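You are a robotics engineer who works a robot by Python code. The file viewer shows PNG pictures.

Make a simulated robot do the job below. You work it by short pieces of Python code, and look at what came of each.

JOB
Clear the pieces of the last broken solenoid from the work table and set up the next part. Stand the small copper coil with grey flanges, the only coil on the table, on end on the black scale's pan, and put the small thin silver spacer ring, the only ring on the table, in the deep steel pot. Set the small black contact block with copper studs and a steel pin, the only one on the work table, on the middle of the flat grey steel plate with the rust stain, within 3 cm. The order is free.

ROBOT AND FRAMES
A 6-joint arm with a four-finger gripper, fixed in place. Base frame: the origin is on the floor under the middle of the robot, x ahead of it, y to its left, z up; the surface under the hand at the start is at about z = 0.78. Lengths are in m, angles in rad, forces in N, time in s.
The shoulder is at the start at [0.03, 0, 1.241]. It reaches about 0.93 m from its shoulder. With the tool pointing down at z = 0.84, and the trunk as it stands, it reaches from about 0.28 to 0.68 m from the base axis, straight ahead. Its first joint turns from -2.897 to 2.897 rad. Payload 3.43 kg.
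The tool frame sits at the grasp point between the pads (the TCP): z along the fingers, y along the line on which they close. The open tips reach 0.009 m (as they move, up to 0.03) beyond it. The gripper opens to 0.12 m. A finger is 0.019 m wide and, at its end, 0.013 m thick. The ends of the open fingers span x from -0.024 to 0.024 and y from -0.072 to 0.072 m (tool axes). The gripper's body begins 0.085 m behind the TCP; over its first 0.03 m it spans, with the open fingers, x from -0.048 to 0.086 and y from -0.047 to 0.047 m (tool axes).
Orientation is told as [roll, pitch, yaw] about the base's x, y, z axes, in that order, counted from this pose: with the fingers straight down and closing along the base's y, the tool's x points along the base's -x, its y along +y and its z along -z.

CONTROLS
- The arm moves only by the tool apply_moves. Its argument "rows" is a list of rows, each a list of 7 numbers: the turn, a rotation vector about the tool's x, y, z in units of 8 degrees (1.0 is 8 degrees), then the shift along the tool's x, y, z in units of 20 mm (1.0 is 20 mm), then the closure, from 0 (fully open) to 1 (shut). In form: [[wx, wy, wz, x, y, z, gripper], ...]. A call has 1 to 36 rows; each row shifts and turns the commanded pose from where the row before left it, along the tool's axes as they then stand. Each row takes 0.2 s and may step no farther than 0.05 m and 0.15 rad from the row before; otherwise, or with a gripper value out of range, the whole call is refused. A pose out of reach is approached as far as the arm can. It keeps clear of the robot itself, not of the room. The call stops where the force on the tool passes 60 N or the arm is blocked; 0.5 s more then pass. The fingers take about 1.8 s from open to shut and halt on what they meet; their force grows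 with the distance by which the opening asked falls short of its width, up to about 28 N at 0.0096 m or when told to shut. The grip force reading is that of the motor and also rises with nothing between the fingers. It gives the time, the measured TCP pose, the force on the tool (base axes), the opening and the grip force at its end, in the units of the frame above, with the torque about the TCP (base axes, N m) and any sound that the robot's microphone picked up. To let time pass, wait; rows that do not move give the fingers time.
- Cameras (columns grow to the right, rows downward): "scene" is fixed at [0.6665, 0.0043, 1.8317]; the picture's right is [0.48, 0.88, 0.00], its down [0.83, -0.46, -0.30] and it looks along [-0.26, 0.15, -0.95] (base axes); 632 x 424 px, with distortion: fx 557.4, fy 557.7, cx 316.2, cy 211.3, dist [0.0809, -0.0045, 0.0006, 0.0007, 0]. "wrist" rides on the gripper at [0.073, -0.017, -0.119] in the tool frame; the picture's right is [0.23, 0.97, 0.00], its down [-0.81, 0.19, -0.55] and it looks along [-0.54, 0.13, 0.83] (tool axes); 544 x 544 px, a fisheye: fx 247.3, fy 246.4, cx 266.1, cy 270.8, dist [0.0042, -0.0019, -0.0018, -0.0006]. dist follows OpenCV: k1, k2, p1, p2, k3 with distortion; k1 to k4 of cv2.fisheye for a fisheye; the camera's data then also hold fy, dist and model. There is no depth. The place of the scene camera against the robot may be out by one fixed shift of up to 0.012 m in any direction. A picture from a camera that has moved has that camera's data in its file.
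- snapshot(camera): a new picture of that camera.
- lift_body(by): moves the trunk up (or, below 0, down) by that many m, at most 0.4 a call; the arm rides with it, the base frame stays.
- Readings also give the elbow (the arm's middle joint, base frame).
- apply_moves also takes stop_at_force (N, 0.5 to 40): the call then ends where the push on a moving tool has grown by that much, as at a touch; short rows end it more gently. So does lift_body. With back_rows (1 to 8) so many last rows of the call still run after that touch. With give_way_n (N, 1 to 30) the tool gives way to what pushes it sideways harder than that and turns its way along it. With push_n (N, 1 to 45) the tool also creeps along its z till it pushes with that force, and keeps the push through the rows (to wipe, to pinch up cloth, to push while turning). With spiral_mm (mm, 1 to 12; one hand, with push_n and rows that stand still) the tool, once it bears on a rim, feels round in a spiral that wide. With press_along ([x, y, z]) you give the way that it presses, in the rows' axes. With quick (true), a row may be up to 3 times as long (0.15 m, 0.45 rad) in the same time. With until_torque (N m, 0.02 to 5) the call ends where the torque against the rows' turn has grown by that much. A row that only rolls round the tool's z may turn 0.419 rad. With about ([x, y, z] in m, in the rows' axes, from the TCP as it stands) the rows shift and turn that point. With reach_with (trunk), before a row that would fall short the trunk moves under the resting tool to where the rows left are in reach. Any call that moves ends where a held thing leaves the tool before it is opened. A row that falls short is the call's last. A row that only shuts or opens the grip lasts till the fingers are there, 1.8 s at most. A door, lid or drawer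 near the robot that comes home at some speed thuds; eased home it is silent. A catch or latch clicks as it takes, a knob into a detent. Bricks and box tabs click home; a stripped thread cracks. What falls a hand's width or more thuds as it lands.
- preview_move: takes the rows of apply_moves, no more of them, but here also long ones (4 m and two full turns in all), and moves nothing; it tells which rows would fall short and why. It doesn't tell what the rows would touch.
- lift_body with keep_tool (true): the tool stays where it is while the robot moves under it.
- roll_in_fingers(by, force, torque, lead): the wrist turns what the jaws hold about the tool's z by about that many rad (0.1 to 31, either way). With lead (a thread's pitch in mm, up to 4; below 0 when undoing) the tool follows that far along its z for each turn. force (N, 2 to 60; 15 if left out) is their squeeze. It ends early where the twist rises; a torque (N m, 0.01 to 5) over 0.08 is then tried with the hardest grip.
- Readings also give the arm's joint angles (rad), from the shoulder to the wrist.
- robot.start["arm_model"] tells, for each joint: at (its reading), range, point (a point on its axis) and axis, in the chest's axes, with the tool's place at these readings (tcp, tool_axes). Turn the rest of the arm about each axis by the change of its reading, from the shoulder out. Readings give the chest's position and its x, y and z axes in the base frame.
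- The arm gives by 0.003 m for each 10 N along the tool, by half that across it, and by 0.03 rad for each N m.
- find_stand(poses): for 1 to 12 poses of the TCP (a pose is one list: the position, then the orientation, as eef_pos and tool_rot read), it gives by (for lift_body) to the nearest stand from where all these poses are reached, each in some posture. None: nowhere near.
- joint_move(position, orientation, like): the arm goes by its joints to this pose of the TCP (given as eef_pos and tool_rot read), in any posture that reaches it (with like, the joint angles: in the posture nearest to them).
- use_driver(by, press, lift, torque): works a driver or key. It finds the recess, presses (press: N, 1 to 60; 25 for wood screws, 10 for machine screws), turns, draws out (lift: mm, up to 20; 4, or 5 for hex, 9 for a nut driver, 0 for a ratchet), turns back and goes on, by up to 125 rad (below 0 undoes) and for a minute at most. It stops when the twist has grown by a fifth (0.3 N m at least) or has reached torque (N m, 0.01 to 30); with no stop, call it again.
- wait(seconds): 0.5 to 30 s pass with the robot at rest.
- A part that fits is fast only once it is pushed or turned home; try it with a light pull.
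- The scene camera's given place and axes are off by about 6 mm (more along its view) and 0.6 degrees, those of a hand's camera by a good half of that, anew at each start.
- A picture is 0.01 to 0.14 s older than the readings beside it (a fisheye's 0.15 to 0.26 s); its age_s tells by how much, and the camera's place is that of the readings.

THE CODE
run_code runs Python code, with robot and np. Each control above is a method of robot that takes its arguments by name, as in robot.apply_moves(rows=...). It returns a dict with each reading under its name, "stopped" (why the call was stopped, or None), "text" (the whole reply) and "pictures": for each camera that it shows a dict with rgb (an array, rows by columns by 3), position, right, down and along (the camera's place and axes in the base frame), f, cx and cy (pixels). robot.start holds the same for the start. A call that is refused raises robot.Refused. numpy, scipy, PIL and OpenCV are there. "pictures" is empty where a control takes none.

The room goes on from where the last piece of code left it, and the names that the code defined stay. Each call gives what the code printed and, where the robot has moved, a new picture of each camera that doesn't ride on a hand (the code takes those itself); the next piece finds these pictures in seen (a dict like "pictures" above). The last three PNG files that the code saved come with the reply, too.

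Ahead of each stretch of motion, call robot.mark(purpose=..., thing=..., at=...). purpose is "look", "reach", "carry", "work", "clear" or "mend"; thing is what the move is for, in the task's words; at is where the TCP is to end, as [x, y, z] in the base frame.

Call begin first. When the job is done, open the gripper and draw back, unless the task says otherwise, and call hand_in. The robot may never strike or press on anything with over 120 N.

Request:
begin()

```text
The code runs in /workdir/runs/start0.
time: 0.0
eef_pos: [0.3787, 0.238, 1.0758]
tool_rot: [0.0, 0.0, -0.001]
contact_force: [0.8, 0.9, 0.3]
moment: [-0.01, 0.01, 0.03]
opening: 0.1198
finger_force: 0.1
joint angles: [-0.599, 0.433, 0.0, 2.0, 0.0, 0.709, 0.599]
elbow: [0.179, 0.1041, 1.5475]
trunk travel left (down, up): [-0.152, 0.288]
chest position: [0.0005, -0.0, 1.2415]
chest axes: [[1.0, 0.0002, 0.0], [-0.0002, 1.0, 0.0], [0.0, 0.0, 1.0]]
at 0 s; pictures: scene
```

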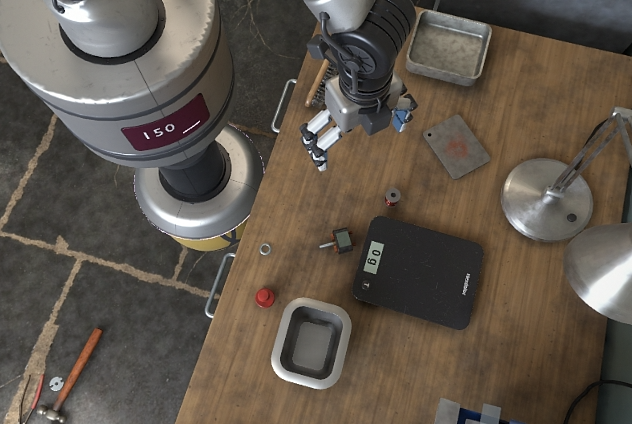

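```python
import cv2, numpy as np
from PIL import Image
print(robot.start.keys())
for k,v in robot.start.items():
    if k!='pictures': print(k, v)
s=robot.snapshot(camera='scene'); w=robot.snapshot(camera='wrist')
S0=s['pictures']['scene']; W0=w['pictures']['wrist']
for P in (S0,W0):
    print({k:v for k,v in P.items() if k!='rgb'})
def crop(P,box,sc,name):
    im=Image.fromarray(P['rgb']).crop(box); im=im.resize((int(im.width*sc),int(im.height*sc)),Image.LANCZOS); im.save(name)
crop(S0,(0,0,632,424),2.5,'s.png')
crop(S0,(240,160,420,320),6,'s2.png')
crop(W0,(0,0,544,544),2,'w.png')
```

```text
dict_keys(['stopped', 'text', 'time', 'eef_pos', 'tool_rot', 'contact_force', 'moment', 'opening', 'finger_force', 'joint angles', 'elbow', 'trunk travel left (down, up)', 'chest position', 'chest axes', 'pictures', 'arm_model'])
stopped None
text time: 0.0
eef_pos: [0.3787, 0.238, 1.0758]
tool_rot: [0.0, 0.0, -0.001]
contact_force: [0.8, 0.9, 0.3]
moment: [-0.01, 0.01, 0.03]
opening: 0.1198
finger_force: 0.1
joint angles: [-0.599, 0.433, 0.0, 2.0, 0.0, 0.709, 0.599]
elbow: [0.179, 0.1041, 1.5475]
trunk travel left (down, up): [-0.152, 0.288]
chest position: [0.0005, -0.0, 1.2415]
chest axes: [[1.0, 0.0002, 0.0], [-0.0002, 1.0, 0.0], [0.0, 0.0, 1.0]]
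time 0.0
eef_pos [0.3787, 0.238, 1.0758]
tool_rot [0.0, 0.0, -0.001]
contact_force [0.8, 0.9, 0.3]
moment [-0.01, 0.01, 0.03]
opening 0.1198
finger_force 0.1
joint angles [-0.599, 0.433, 0.0, 2.0, 0.0, 0.709, 0.599]
elbow [0.179, 0.1041, 1.5475]
trunk travel left (down, up) [-0.152, 0.288]
chest position [0.0005, -0.0, 1.2415]
chest axes [[1.0, 0.0002, 0.0], [-0.0002, 1.0, 0.0], [0.0, 0.0, 1.0]]
arm_model {'at': [-0.59882, 0.43249, 0.0, 1.99997, 0.0, 0.7093, 0.59882], 'range': [[-2.86234, 2.86234], [-1.46608, 2.05949], [0.0, 0.0], [0.03491, 2.56563], [-2.86234, 2.86234], [-2.00713, 2.00713], [-3.00197, 3.00197]], 'point': [[0.03, 0.0, -0.1638], [0.03, 0.0, 0.0], [0.0667, 0.0251, 0.0963], [0.1802, 0.1025, 0.3055], [0.2595, 0.1567, 0.2504], [0.3789, 0.2381, 0.082], [0.3789, 0.2381, 0.012]], 'axis': [[0.0, 0.0, -1.0], [-0.5637, 0.826, 0.0], [0.0, 0.0, 0.0], [-0.5637, 0.826, 0.0], [0.5379, 0.3671, -0.7589], [-0.5638, 0.8259, -0.0001], [0.0, -0.0001, -1.0]], 'slides': [False, False, False, False, False, False, False], 'tcp': [0.3789, 0.2381, -0.166], 'tool_axes': [[-1.0, -0.0002, 0.0], [-0.0002, 1.0, -0.0001], [0.0, -0.0001, -1.0]]}
{'position': array([0.6665, 0.0043, 1.8317]), 'right': array([0.4835, 0.8753, 0.    ]), 'down': array([ 0.8346, -0.461 , -0.3013]), 'along': array([-0.2638,  0.1457, -0.9535]), 'f': 557.4, 'cx': 316.2, 'cy': 211.3, 'fy': 557.7, 'dist': array([ 0.0809, -0.0045,  0.0006,  0.0007,  0.    ]), 'model': 'radial', 'age_s': 0.072}
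{'position': array([0.3067, 0.2209, 1.1953]), 'right': array([-2.315e-01,  9.728e-01, -6.000e-04]), 'down': array([0.8108, 0.1933, 0.5525]), 'along': array([ 0.5376,  0.1274, -0.8335]), 'f': 247.3, 'cx': 266.1, 'cy': 270.8, 'fy': 246.4, 'dist': array([ 0.0042, -0.0019, -0.0018, -0.0006]), 'model': 'fisheye', 'age_s': 0.189}
at 0 s; pictures: s.png, s2.png, w.png
```

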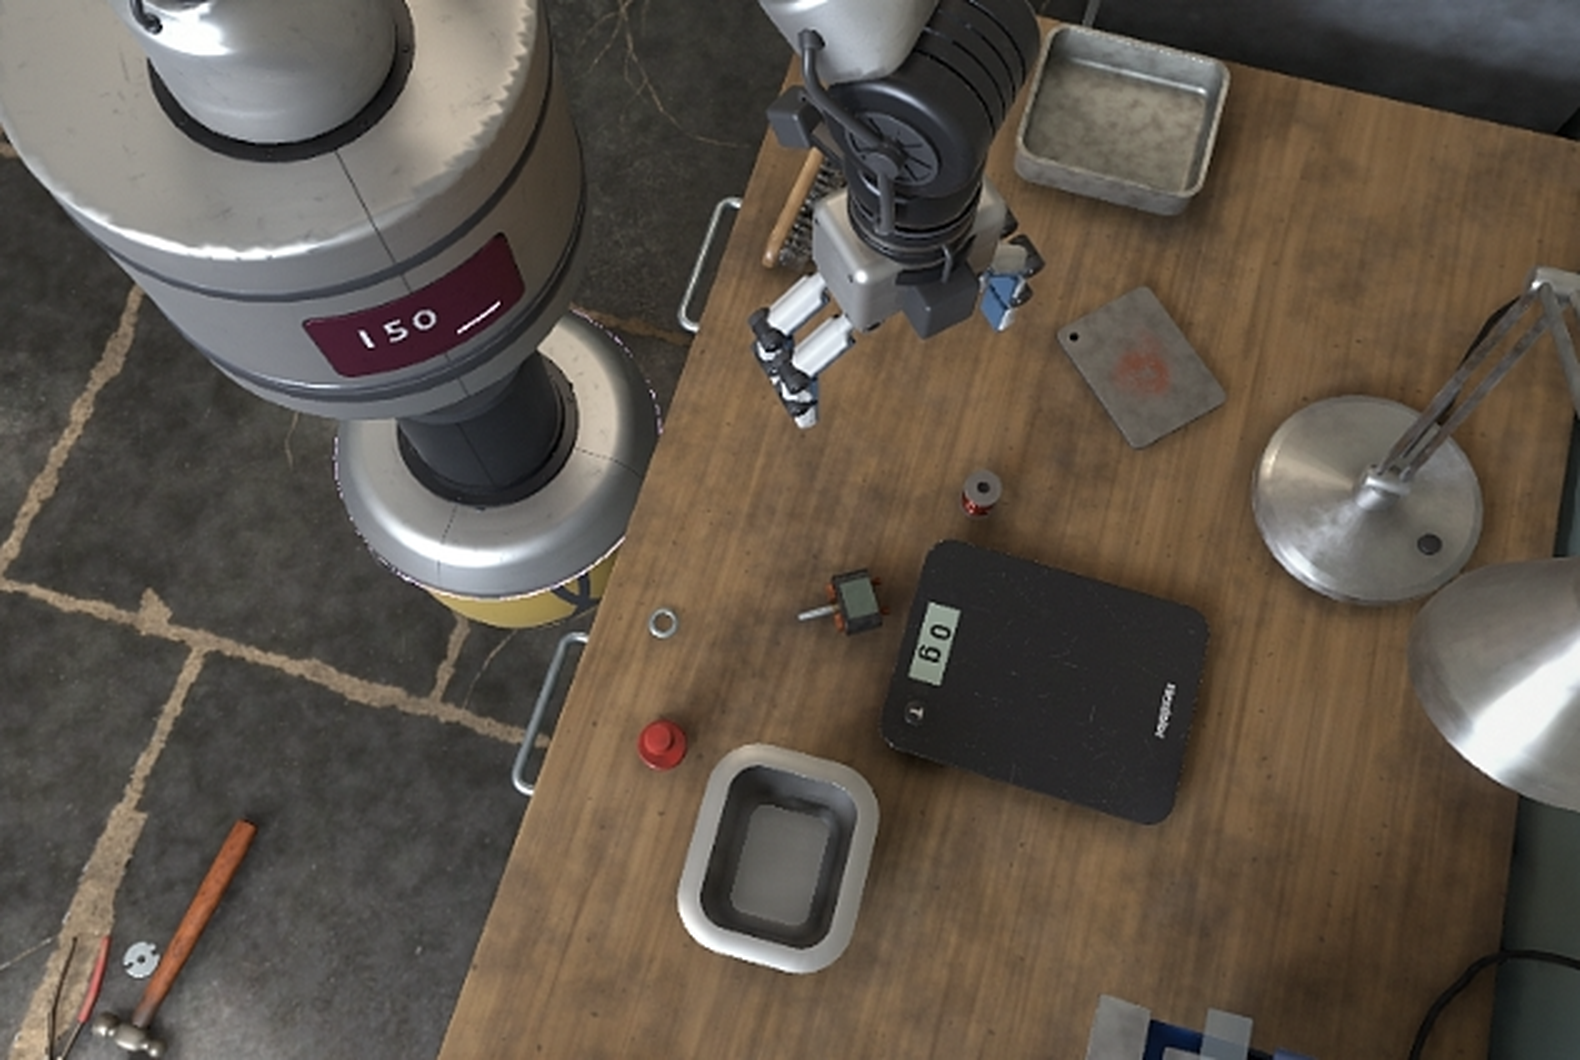

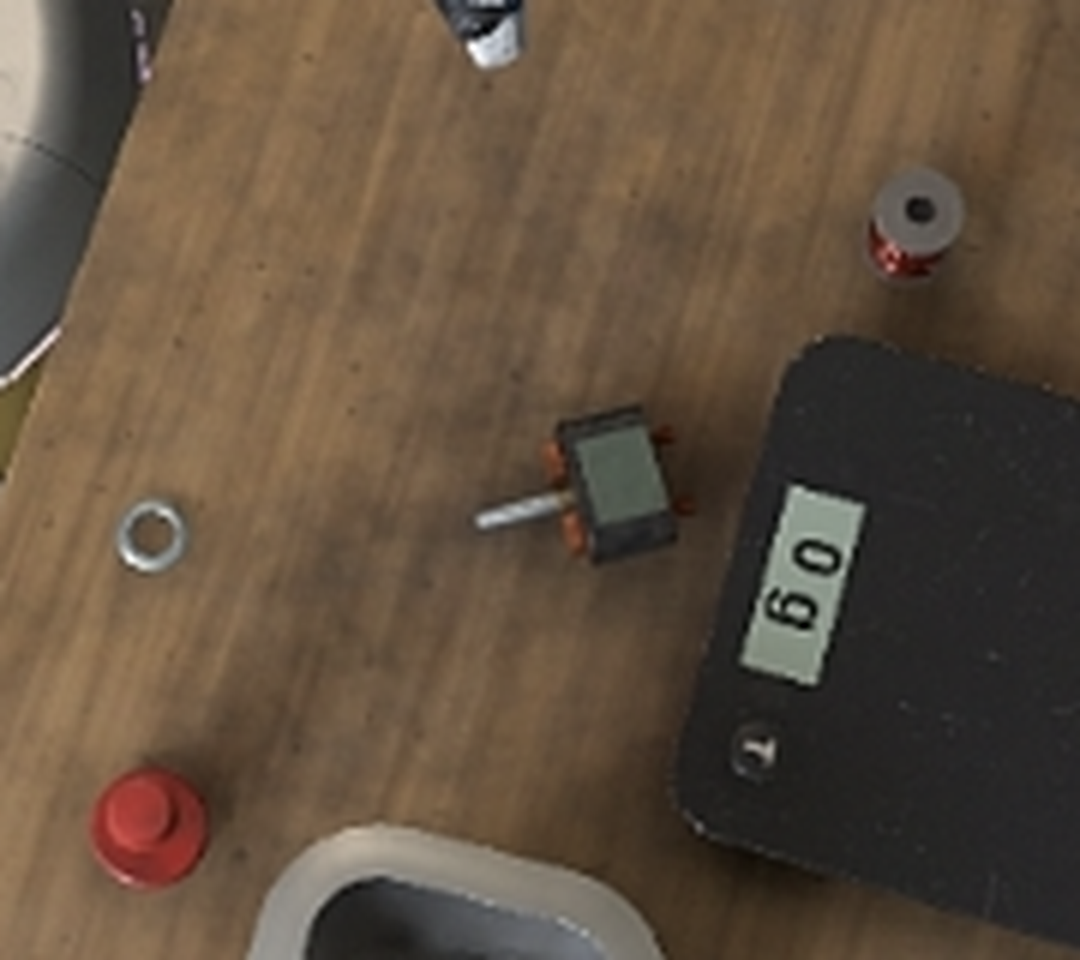

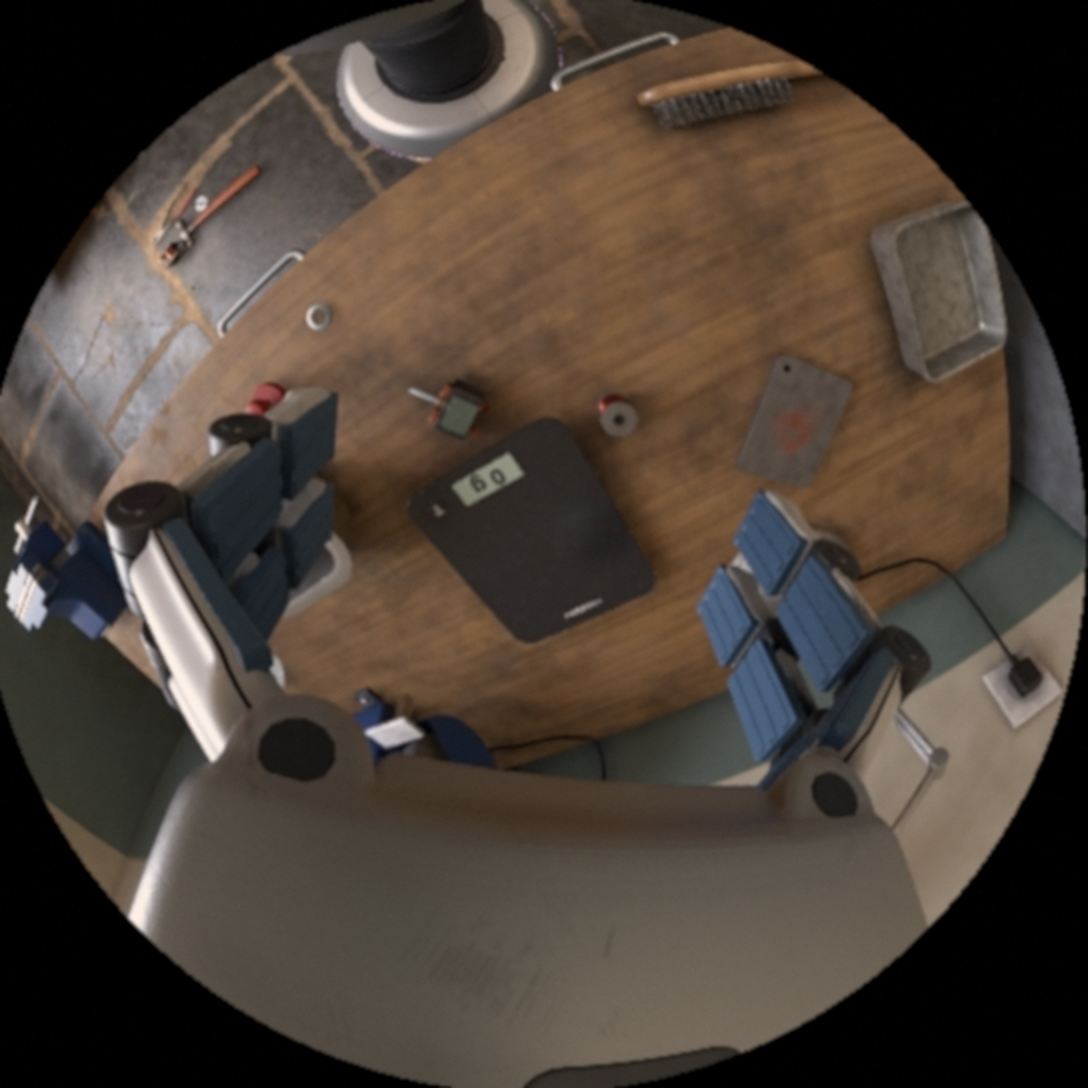

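```python
from scipy.spatial.transform import Rotation as Rot
def KD(P):
    return np.array([[P['f'],0,P['cx']],[0,P['fy'],P['cy']],[0,0,1.]]), np.array(P['dist'],float)
def CR(P):
    M=np.stack([P['right'],P['down'],P['along']],1); u,s,vt=np.linalg.svd(M); return u@vt
def ray(P,uv):
    K,D=KD(P); p=np.array([[uv]],float)
    n=(cv2.fisheye.undistortPoints(p,K,D) if P['model']=='fisheye' else cv2.undistortPoints(p,K,D))[0,0]
    d=CR(P)@np.array([n[0],n[1],1.]); return np.array(P['position']), d/np.linalg.norm(d)
def onz(P,uv,z):
    o,d=ray(P,uv); return o+d*(z-o[2])/d[2]
def proj(P,X):
    X=np.atleast_2d(np.array(X,float)); K,D=KD(P); C=(X-P['position'])@CR(P)
    if P['model']=='fisheye':
        r=np.hypot(C[:,0],C[:,1]); th=np.arctan2(r,C[:,2]); td=th*(1+D[0]*th**2+D[1]*th**4+D[2]*th**6+D[3]*th**8)
        s=td/np.maximum(r,1e-12); return np.stack([K[0,0]*C[:,0]*s+K[0,2],K[1,1]*C[:,1]*s+K[1,2]],1)
    return cv2.projectPoints(C.reshape(-1,1,3),np.zeros(3),np.zeros(3),K,D)[0][:,0]
def tri(obs):
    A=np.zeros((3,3));b=np.zeros(3);rs=[]
    for P,uv in obs:
        o,d=ray(P,uv); M=np.eye(3)-np.outer(d,d); A+=M;b+=M@o; rs.append((o,M))
    X=np.linalg.solve(A,b); return X,[float(np.linalg.norm(M@(X-o))) for o,M in rs]
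def ortho(P,c,half,z,n=800,name=None,grid=0.01):
    # up = +x, left = +y
    t=np.linspace(half,-half,n); Y,X=np.meshgrid(c[1]+t,c[0]+t)
    uv=proj(P,np.stack([X.ravel(),Y.ravel(),np.full(n*n,z)],1)).astype(np.float32).reshape(n,n,2)
    im=cv2.remap(np.ascontiguousarray(P['rgb']),uv[...,0],uv[...,1],cv2.INTER_CUBIC)
    if grid:
        ov=im.copy()
        for g in np.arange(np.ceil((c[0]-half)/grid),np.floor((c[0]+half)/grid)+1):
            r=int(round((c[0]+half-g*grid)/(2*half)*(n-1))); cv2.line(ov,(0,r),(n,r),(0,255,255),1); cv2.putText(im,'%.2f'%(g*grid),(2,r-2),0,0.4,(255,255,0),1);cv2.putText(ov,'%.2f'%(g*grid),(2,r-2),0,0.4,(255,255,0),1)
        for g in np.arange(np.ceil((c[1]-half)/grid),np.floor((c[1]+half)/grid)+1):
            r=int(round((c[1]+half-g*grid)/(2*half)*(n-1))); cv2.line(ov,(r,0),(r,n),(0,255,255),1); cv2.putText(im,'%.2f'%(g*grid),(r+2,12),0,0.4,(255,255,0),1);cv2.putText(ov,'%.2f'%(g*grid),(r+2,12),0,0.4,(255,255,0),1)
        im=cv2.addWeighted(im,0.75,ov,0.25,0)
    if name: Image.fromarray(im).save(name)
    return im
np.set_printoptions(precision=4,suppress=True)
def s2(u,v): return (240+(u+.5)/6-.5,160+(v+.5)/6-.5)
def s1(u,v): return ((u+.5)/2.5-.5,(v+.5)/2.5-.5)
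def w2(u,v): return ((u+.5)/2-.5,(v+.5)/2-.5)
for n,a,b in [('coil top',s2(920,209),w2(619,419)),('ring',s2(152,536),w2(318,317)),('block top',s2(622,475),w2(458,415)),('pin tip',s2(478,521),w2(410,391)),('T',s2(757,748),w2(438,511)),('disp c1',s2(790,485),w2(509,452)),('disp c2',s2(866,504),w2(524,475)),('disp c4',s2(742,666),w2(452,485)),('plate hole',s1(1074,337),w2(787,368)),('logo',s1(1166,710),w2(583,608)),('rust',s1(1143,370),w2(794,431))]:
    print(n,tri([(S0,a),(W0,b)]), onz(S0,a,0.78), onz(W0,b,0.78))
ortho(S0,(0.5,0.15),0.45,0.78,1200,'o.png',0.05)
ortho(W0,(0.5,0.15),0.45,0.78,1200,'ow.png',0.05)
crop(W0,(140,140,340,260),6,'w.png')
```

```text
coil top (array([0.4228, 0.3174, 0.7974]), [0.006326672505338212, 0.006326672505338023]) [0.4186 0.316  0.78  ] [0.4288 0.3284 0.78  ]
ring (array([0.3918, 0.0429, 0.7656]), [0.0016766490436359795, 0.00167664904363589]) [0.3944 0.0412 0.78  ] [0.3901 0.0501 0.78  ]
block top (array([0.4534, 0.1861, 0.7891]), [0.003923158510353369, 0.003923158510353376]) [0.4501 0.184  0.78  ] [0.4584 0.189  0.78  ]
pin tip (array([0.4428, 0.1394, 0.7792]), [0.004139080870642168, 0.004139080870642137]) [0.4409 0.1357 0.78  ] [0.4446 0.1431 0.78  ]
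T (array([0.551 , 0.181 , 0.7914]), [0.006020291171242287, 0.006020291171242262]) [0.5479 0.1771 0.78  ] [0.5604 0.1856 0.78  ]
disp c1 (array([0.4809, 0.2351, 0.7821]), [0.005653192651637907, 0.005653192651637971]) [0.4792 0.23   0.78  ] [0.4837 0.2406 0.78  ]
disp c2 (array([0.4986, 0.2527, 0.7863]), [0.005947516387816462, 0.005947516387816412]) [0.4965 0.2482 0.78  ] [0.5034 0.2591 0.78  ]
disp c4 (array([0.525 , 0.1905, 0.7836]), [0.00503516868989598, 0.005035168689895991]) [0.523  0.1863 0.78  ] [0.5289 0.1949 0.78  ]
plate hole (array([0.3375, 0.4591, 0.776 ]), [0.008544729560179442, 0.008544729560179612]) [0.343  0.4489 0.78  ] [0.3344 0.466  0.78  ]
logo (array([0.6377, 0.3481, 0.79  ]), [0.0076416473706925015, 0.007641647370692544]) [0.6376 0.3433 0.78  ] [0.6477 0.3595 0.78  ]
rust (array([0.3915, 0.4894, 0.7827]), [0.008679458795005706, 0.0086794587950058]) [0.3952 0.4819 0.78  ] [0.3896 0.5009 0.78  ]
at 0 s; pictures: o.png, ow.png, w.png
```

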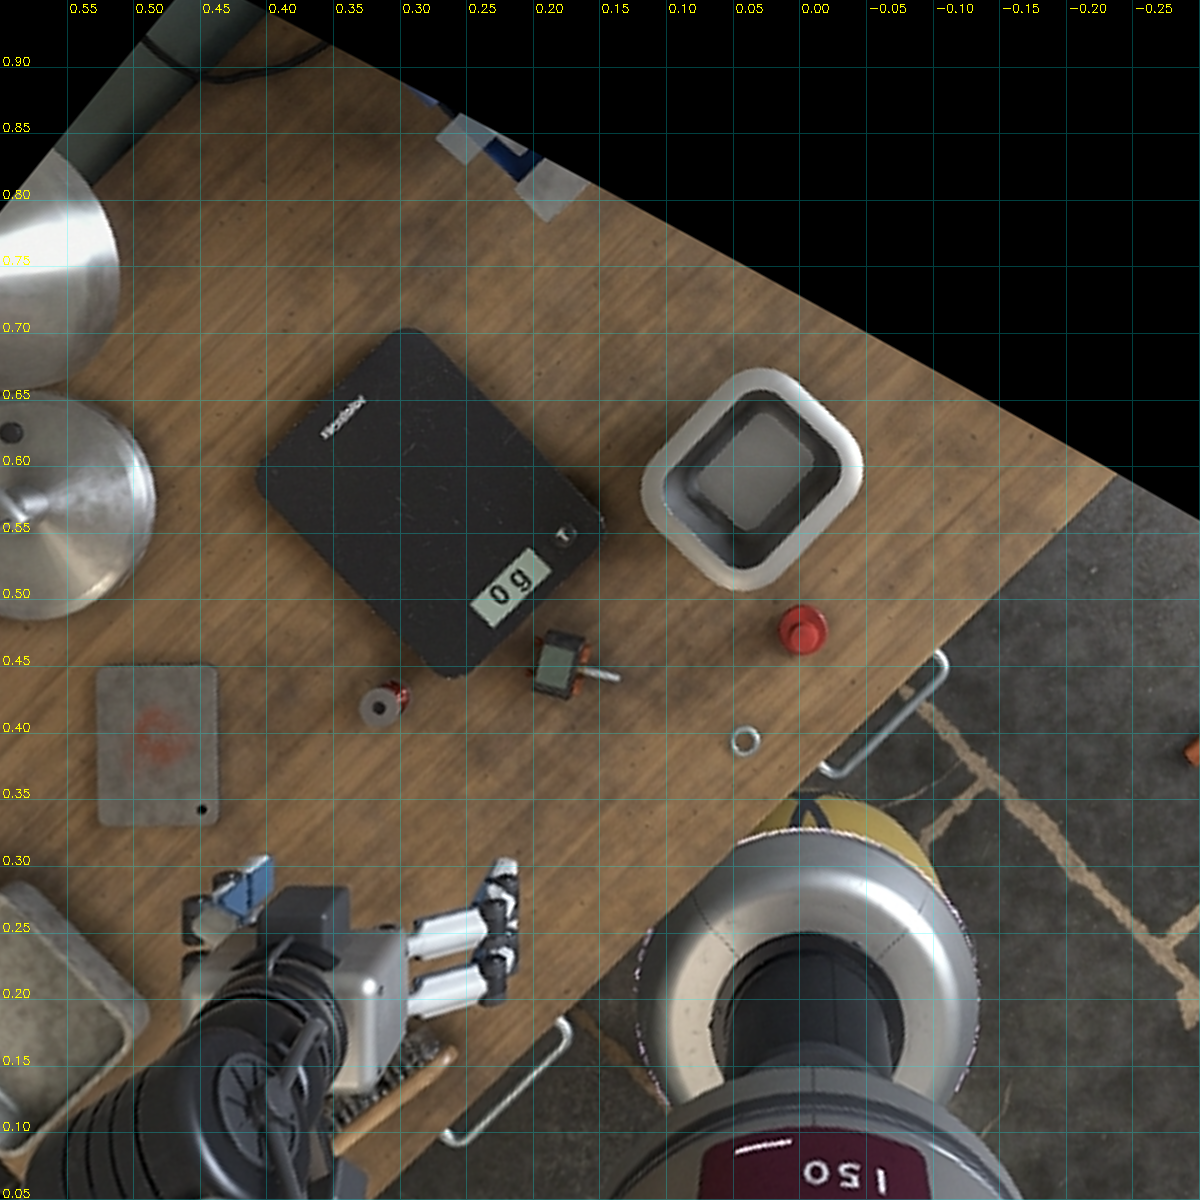

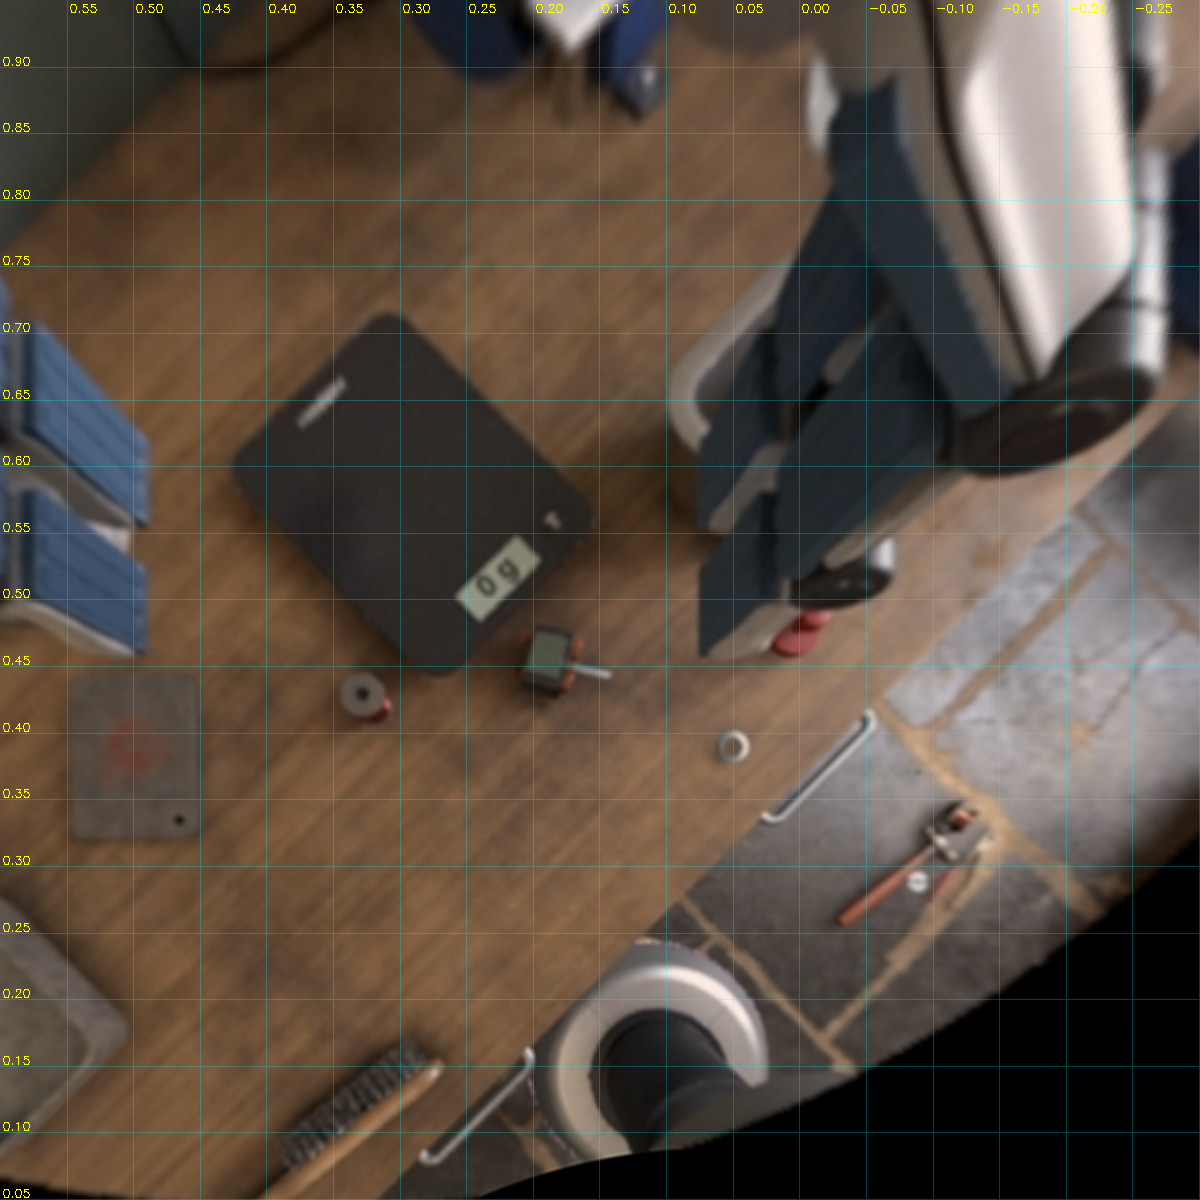

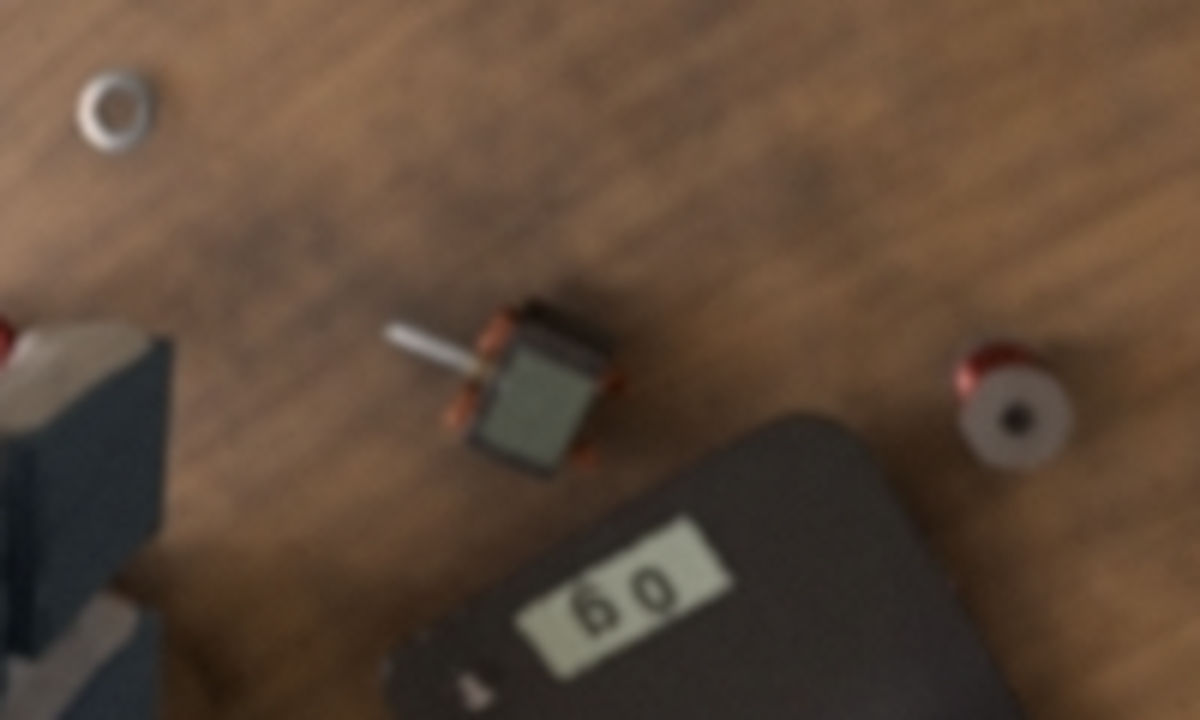

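```python
def snap(cam,n=6):
    ps=[robot.snapshot(camera=cam)['pictures'][cam] for _ in range(n)]
    P=dict(ps[-1]); P['rgb']=np.clip(np.mean([p['rgb'].astype(float) for p in ps[1:]],0)+.5,0,255).astype(np.uint8); return P
S0=snap('scene',9); W0=snap('wrist',9)
R0=np.diag([-1.,1,-1])
def Rof(rpy): return Rot.from_euler('xyz',rpy).as_matrix()@R0
last=robot.start
def tag(P):
    P['tcp']=np.array(last['eef_pos']); P['R']=Rof(last['tool_rot']); P['open']=last['opening']; return P
tag(W0)
grip=0.0
def mkrows(wps,yaw,g=None,step=0.035,rstep=0.13,rp=(0,0),nmin=2,ease=True,span=(0,1),p0=None,Rs=None,gspan=(0,1)):
    p0=np.array(last['eef_pos']) if p0 is None else np.array(p0); Rs=Rof(last['tool_rot']) if Rs is None else Rs
    g=grip if g is None else g
    pts=np.array([p0]+[np.array(w,float) for w in wps])
    for _ in range(4):
        if len(pts)>2:
            q=[pts[0]]
            for i in range(len(pts)-1):
                a,b=pts[i],pts[i+1]
                if i>0:q.append(.75*a+.25*b)
                if i<len(pts)-2:q.append(.25*a+.75*b)
            q.append(pts[-1]); pts=np.array(q)
    s=np.r_[0,np.cumsum(np.linalg.norm(np.diff(pts,axis=0),axis=1))]; L=s[-1]
    Re=Rof([rp[0],rp[1],yaw]); rv=Rot.from_matrix(Rs.T@Re).as_rotvec()
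    n=nmin
    while True:
        t=np.linspace(0,1,n+1); u=(0.3*t+0.7*(3*t**2-2*t**3)) if ease else t
        P=np.stack([np.interp(u*L,s,pts[:,k]) for k in range(3)],1)
        ur=np.clip((u-span[0])/(span[1]-span[0]),0,1)
        if np.linalg.norm(np.diff(P,axis=0),axis=1).max()<=step and np.diff(ur).max()*np.linalg.norm(rv)<=rstep: break
        n+=1
    ug=np.clip((t-gspan[0])/(gspan[1]-gspan[0]),0,1)
    rows=[]
    for i in range(n):
        Ri=Rs@Rot.from_rotvec(rv*ur[i]).as_matrix()
        rows.append([float(v) for v in (*(rv*(ur[i+1]-ur[i])/np.radians(8)),*(Ri.T@(P[i+1]-P[i])/0.02),grip+(g-grip)*ug[i+1])])
    return rows
def run(rows,**kw):
    global last,grip
    last=robot.apply_moves(rows=rows,**kw); grip=rows[-1][6]
    print('\n'.join(l for l in last['text'].split('\n') if not l.startswith(('chest','trunk','elbow')))); return last
rows=mkrows([[0.421,0.319,0.90]],np.radians(-47),g=0.5)
print(len(rows)); print(robot.preview_move(rows=rows)['text'])
print(robot.find_stand(poses=[[0.42,0.32,0.81,0,0,-0.82],[0.585,0.29,0.83,0,0,-0.4],[0.585,0.29,0.93,0,0,-0.4],[0.39,0.045,0.80,0,0,-0.4],[0.59,0.03,0.98,0,0,-0.8],[0.45,0.186,0.80,0,0,-1.78],[0.39,0.49,0.80,0,0,-1.57]])['text'])
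crop(S0,(310,175,430,265),9,'s2.png')
crop(S0,(480,80,632,340),4,'s3.png')
```

```text
9
every row is in reach
by: -0.1
at 0 s; pictures: scene, s2.png, s3.png
```

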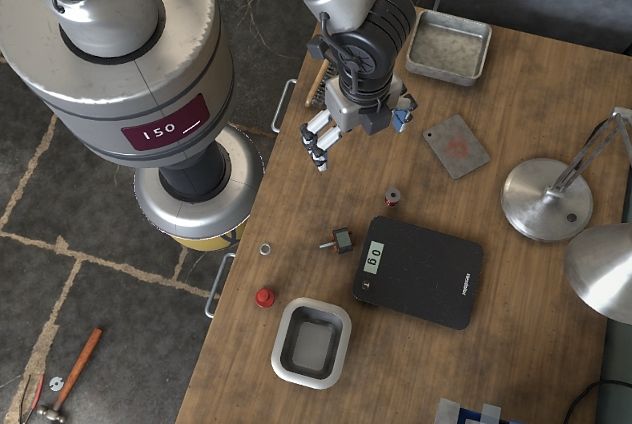

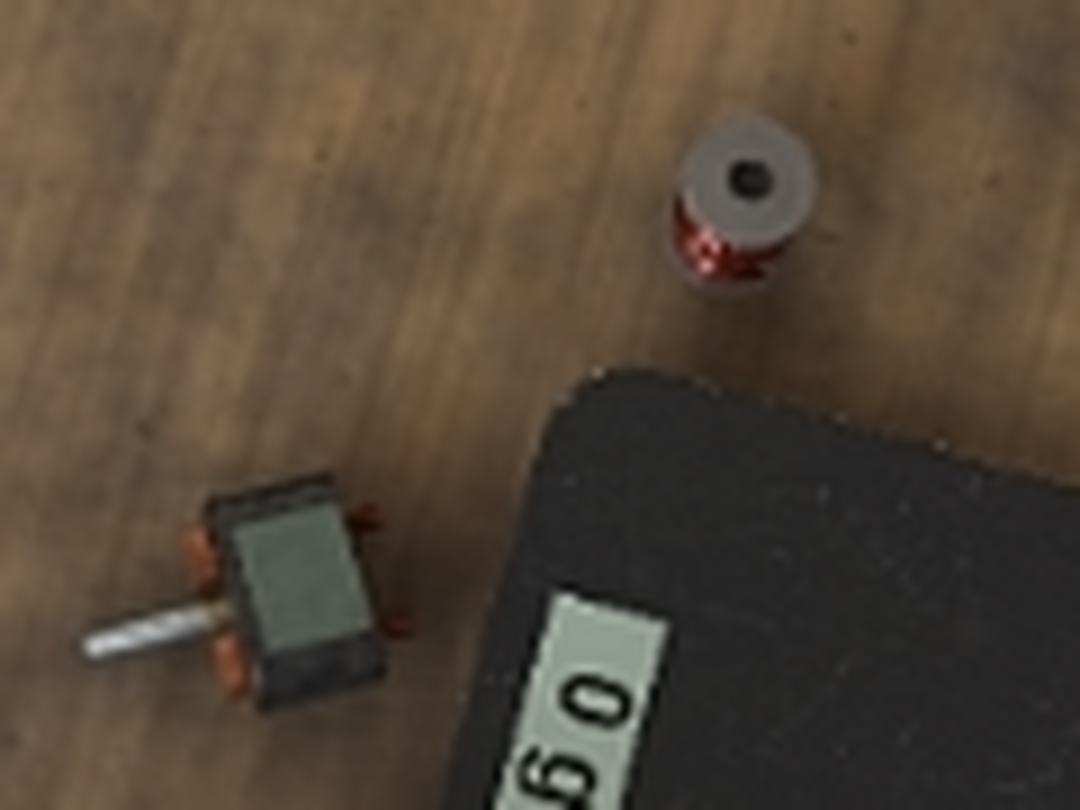

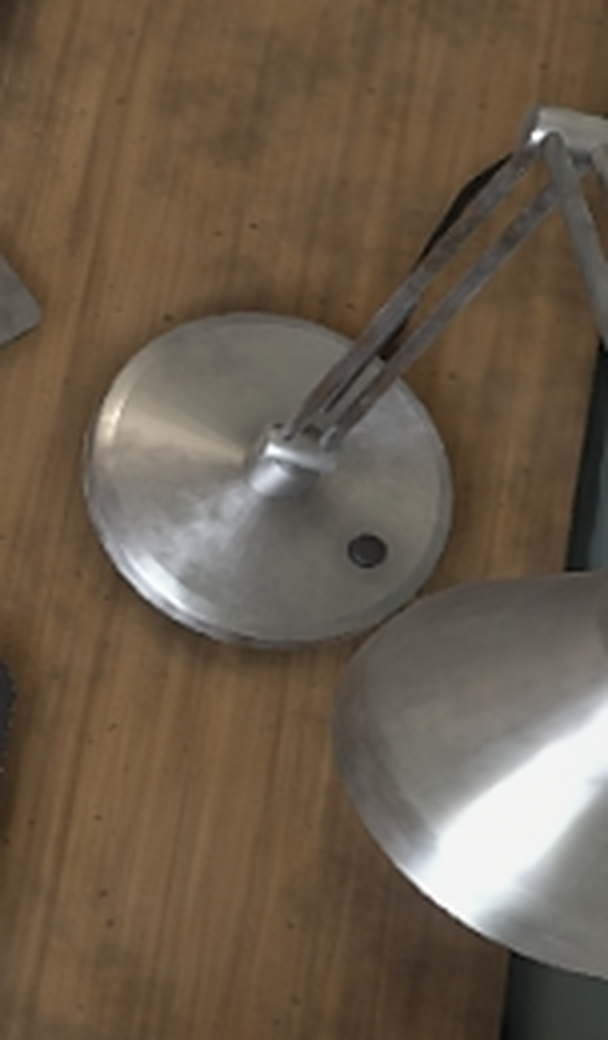

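```python
for p in [[0.42,0.32,0.81,0,0,-0.82],[0.585,0.29,0.83,0,0,-0.4],[0.585,0.29,0.93,0,0,-0.4],[0.39,0.045,0.79,0,0,-0.4],[0.59,0.03,0.98,0,0,-0.8],[0.45,0.186,0.80,0,0,-1.78],[0.39,0.49,0.80,0,0,-1.57]]:
    print(p,robot.find_stand(poses=[p])['text'], '|',robot.preview_move(rows=mkrows([p[:3]],p[5],g=0.5))['text'])
```

```text
[0.42, 0.32, 0.81, 0, 0, -0.82] by: 0.0 | every row is in reach
[0.585, 0.29, 0.83, 0, 0, -0.4] by: -0.1 | every row is in reach
[0.585, 0.29, 0.93, 0, 0, -0.4] by: 0.0 | every row is in reach
[0.39, 0.045, 0.79, 0, 0, -0.4] by: 0.0 | every row is in reach
[0.59, 0.03, 0.98, 0, 0, -0.8] by: 0.0 | every row is in reach
[0.45, 0.186, 0.8, 0, 0, -1.78] by: 0.0 | every row is in reach
[0.39, 0.49, 0.8, 0, 0, -1.57] by: -0.1 | every row is in reach
at 0 s; pictures: scene
```

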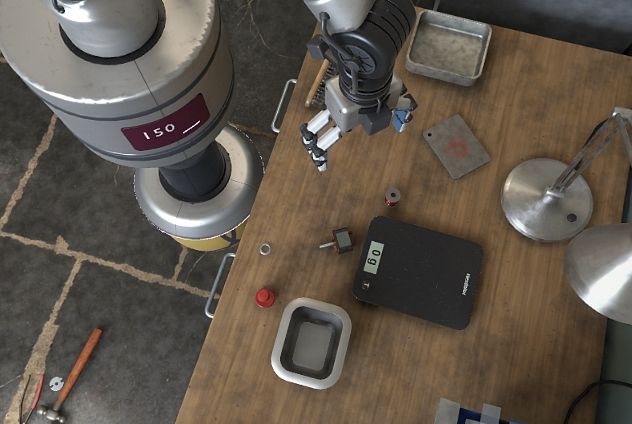

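```python
robot.mark(purpose='reach',thing='small copper coil',at=[0.421,0.319,0.81])
last=robot.lift_body(by=-0.1); print(last['text'])
W1=tag(snap('wrist',5))
run(mkrows([[0.415,0.308,0.94],[0.421,0.319,0.885]],np.radians(-47),g=0.5,step=0.03))
W2=tag(snap('wrist',6)); S2=snap('scene',5)
crop(W1,(0,0,544,544),2,'w1.png');crop(W2,(0,0,544,544),2,'w2.png')
```

```text
time: 1.8
eef_pos: [0.3793, 0.2378, 0.9766]
tool_rot: [0.0, 0.0, -0.001]
contact_force: [-0.9, -0.6, -0.1]
moment: [-0.01, 0.02, 0.0]
opening: 0.1198
finger_force: 0.0
joint angles: [-0.599, 0.429, 0.0, 1.998, 0.0, 0.712, 0.599]
elbow: [0.1816, 0.1017, 1.4471]
trunk travel left (down, up): [-0.052, 0.388]
chest position: [0.0007, -0.0005, 1.1416]
chest axes: [[1.0, 0.0, -0.0001], [0.0, 1.0, -0.0001], [0.0001, 0.0001, 1.0]]
time: 4.1
eef_pos: [0.4211, 0.319, 0.8844]
tool_rot: [-0.005, 0.003, -0.817]
contact_force: [-1.0, 0.2, -0.4]
moment: [0.01, 0.0, -0.01]
opening: 0.0599
finger_force: 0.0
joint angles: [-0.684, 0.782, 0.0, 1.695, 0.003, 0.668, 1.497]
joints allow a turn about the tool's z of: [1.396, -4.538]
at 4 s; pictures: scene, w1.png, w2.png
```

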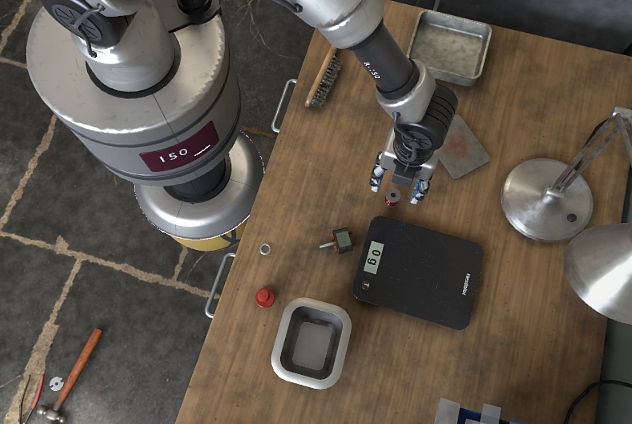

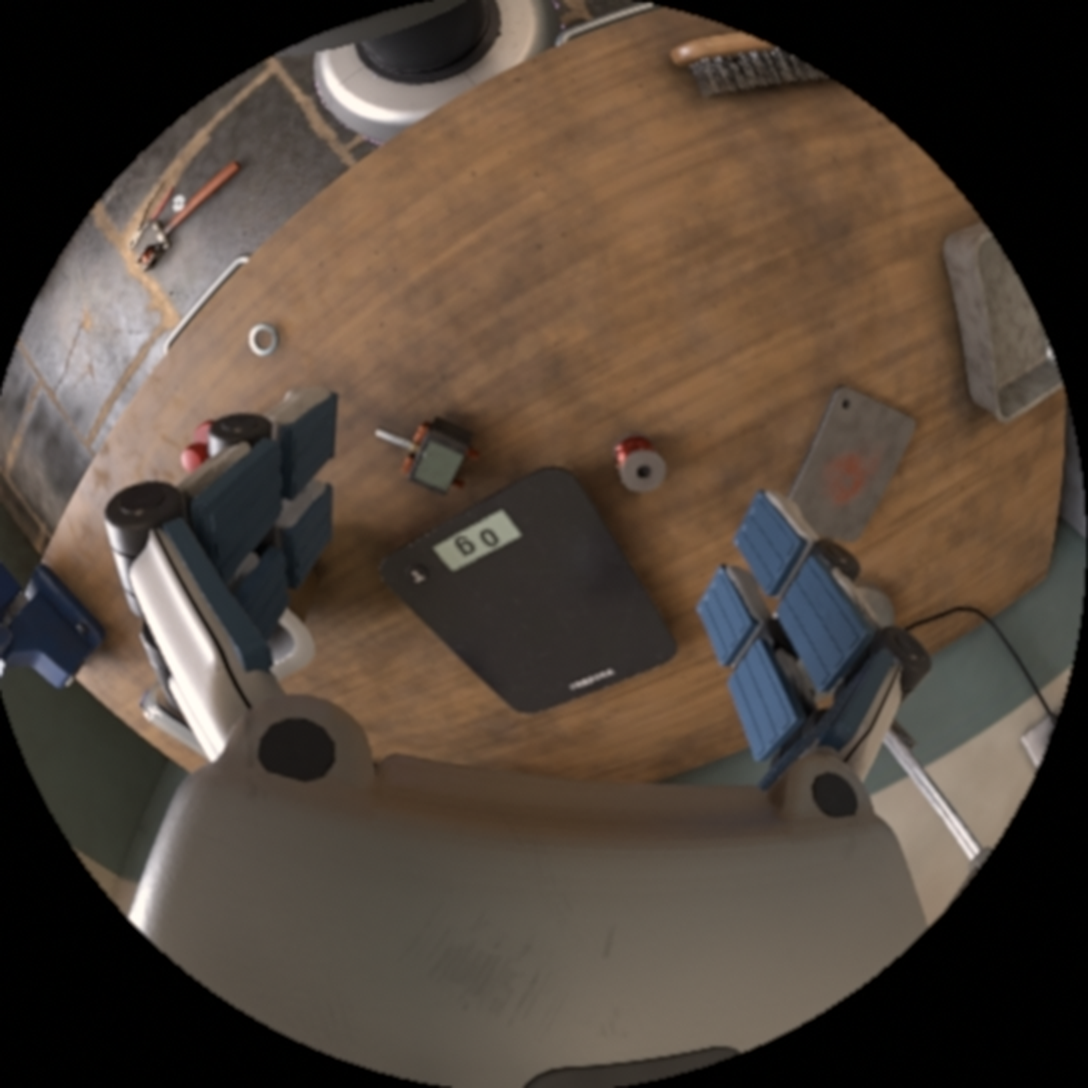

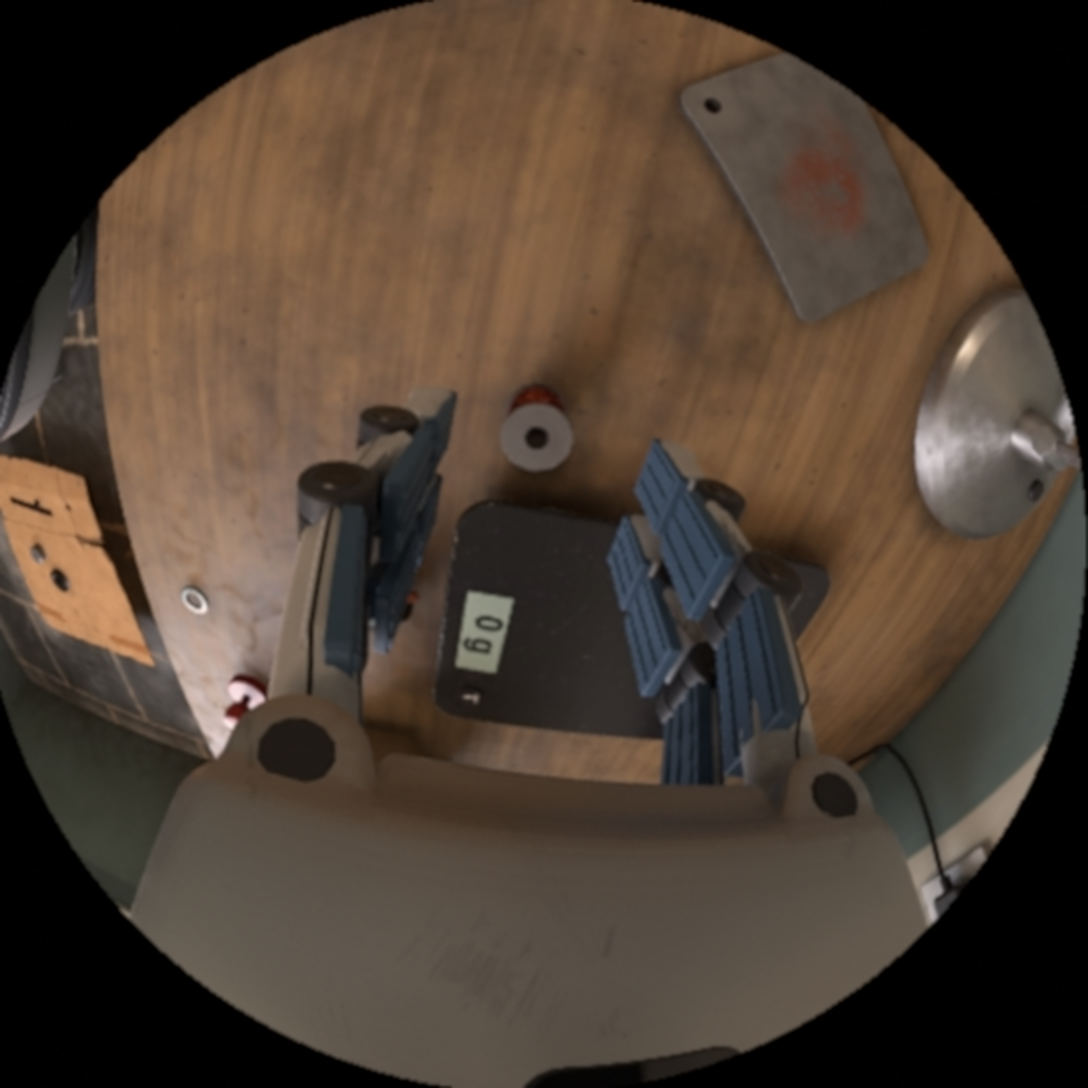

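```python
pts={'coil top':[(W0,w2(619,419)),(W1,w2(644,471)),(W2,w2(536,437.5))],
'ring':[(W0,w2(318,317)),(W1,w2(263,339)),(W2,w2(194,600))],
'hole':[(W0,w2(787,368)),(W1,w2(846,404)),(W2,w2(712,105))],
'd1':[(W0,w2(509,452)),(W1,w2(503,509)),(W2,w2(467,591))],
'd2':[(W0,w2(524,475)),(W1,w2(522,537)),(W2,w2(514,597))],
'd3':[(W0,w2(467,507)),(W1,w2(451,572)),(W2,w2(496,674))],
'd4':[(W0,w2(452,485)),(W1,w2(433,546)),(W2,w2(455,668))],
'block':[(W0,w2(458,415)),(W1,w2(437,464))]}
for k,v in pts.items(): print(k,tri(v))
def intool(P,uv,axis,val):
    o,d=ray(P,uv); o=P['R'].T@(o-P['tcp']); d=P['R'].T@d; return o+d*(val-o[axis])/d[axis]
for P,l in ((W0,[(337,392,.024),(331,486,-.005),(759,491,.024),(722,565,-.005),(734,539,.005),(697,607,-.024)]),(W2,[(456,392,.024),(441,476,-.005),(656,439,.024),(635,487,.005),(623,517,-.005),(608,558,-.024)])):
    for u,v,x in l: print(intool(P,w2(u,v),0,x))
crop(W2,(180,170,380,340),6,'w2.png');crop(W0,(130,180,430,350),4,'w1.png')
ims=[ortho(P,(0.38,0.3),0.25,0.77,600,None,0.05) for P in (S0,W0,W1,W2)]
Image.fromarray(np.vstack([np.hstack(ims[:2]),np.hstack(ims[2:])])).save('o.png')
```

```text
coil top (array([0.4199, 0.3209, 0.8145]), [0.0017328533883740683, 0.0010631357050153855, 0.0008464837663949235])
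ring (array([0.39  , 0.0516, 0.7819]), [0.0007807023051343355, 0.0010023089891565713, 0.0003509850549974117])
hole (array([0.3354, 0.4644, 0.7859]), [0.0021326228986802685, 0.0013730259037125945, 0.001054549492557587])
d1 (array([0.476 , 0.2407, 0.8012]), [0.0015596052328001604, 0.000886028651439963, 0.0007651527397065936])
d2 (array([0.4949, 0.2584, 0.8001]), [0.0014626344155404193, 0.0016493267870344274, 0.000532497953953401])
d3 (array([0.5387, 0.2138, 0.8005]), [0.001198740208106257, 0.0006777524051651151, 0.0005622996653167285])
d4 (array([0.5185, 0.1972, 0.802 ]), [0.0014608570606151855, 0.0006437637536153901, 0.001558353883536311])
block (array([0.4462, 0.1924, 0.8139]), [0.0008076067237111145, 0.0008076067237111552])
[ 0.024  -0.0636  0.0129]
[-0.005  -0.0624  0.0088]
[0.024  0.0676 0.01  ]
[-0.005   0.0671  0.009 ]
[0.005  0.0674 0.0104]
[-0.024   0.0659  0.0085]
[ 0.024  -0.0308  0.0375]
[-0.005  -0.0305  0.0325]
[0.024  0.0381 0.0366]
[0.005  0.0366 0.0355]
[-0.005   0.0345  0.0301]
[-0.024   0.0352  0.0313]
at 4 s; pictures: w2.png, w1.png, o.png
```

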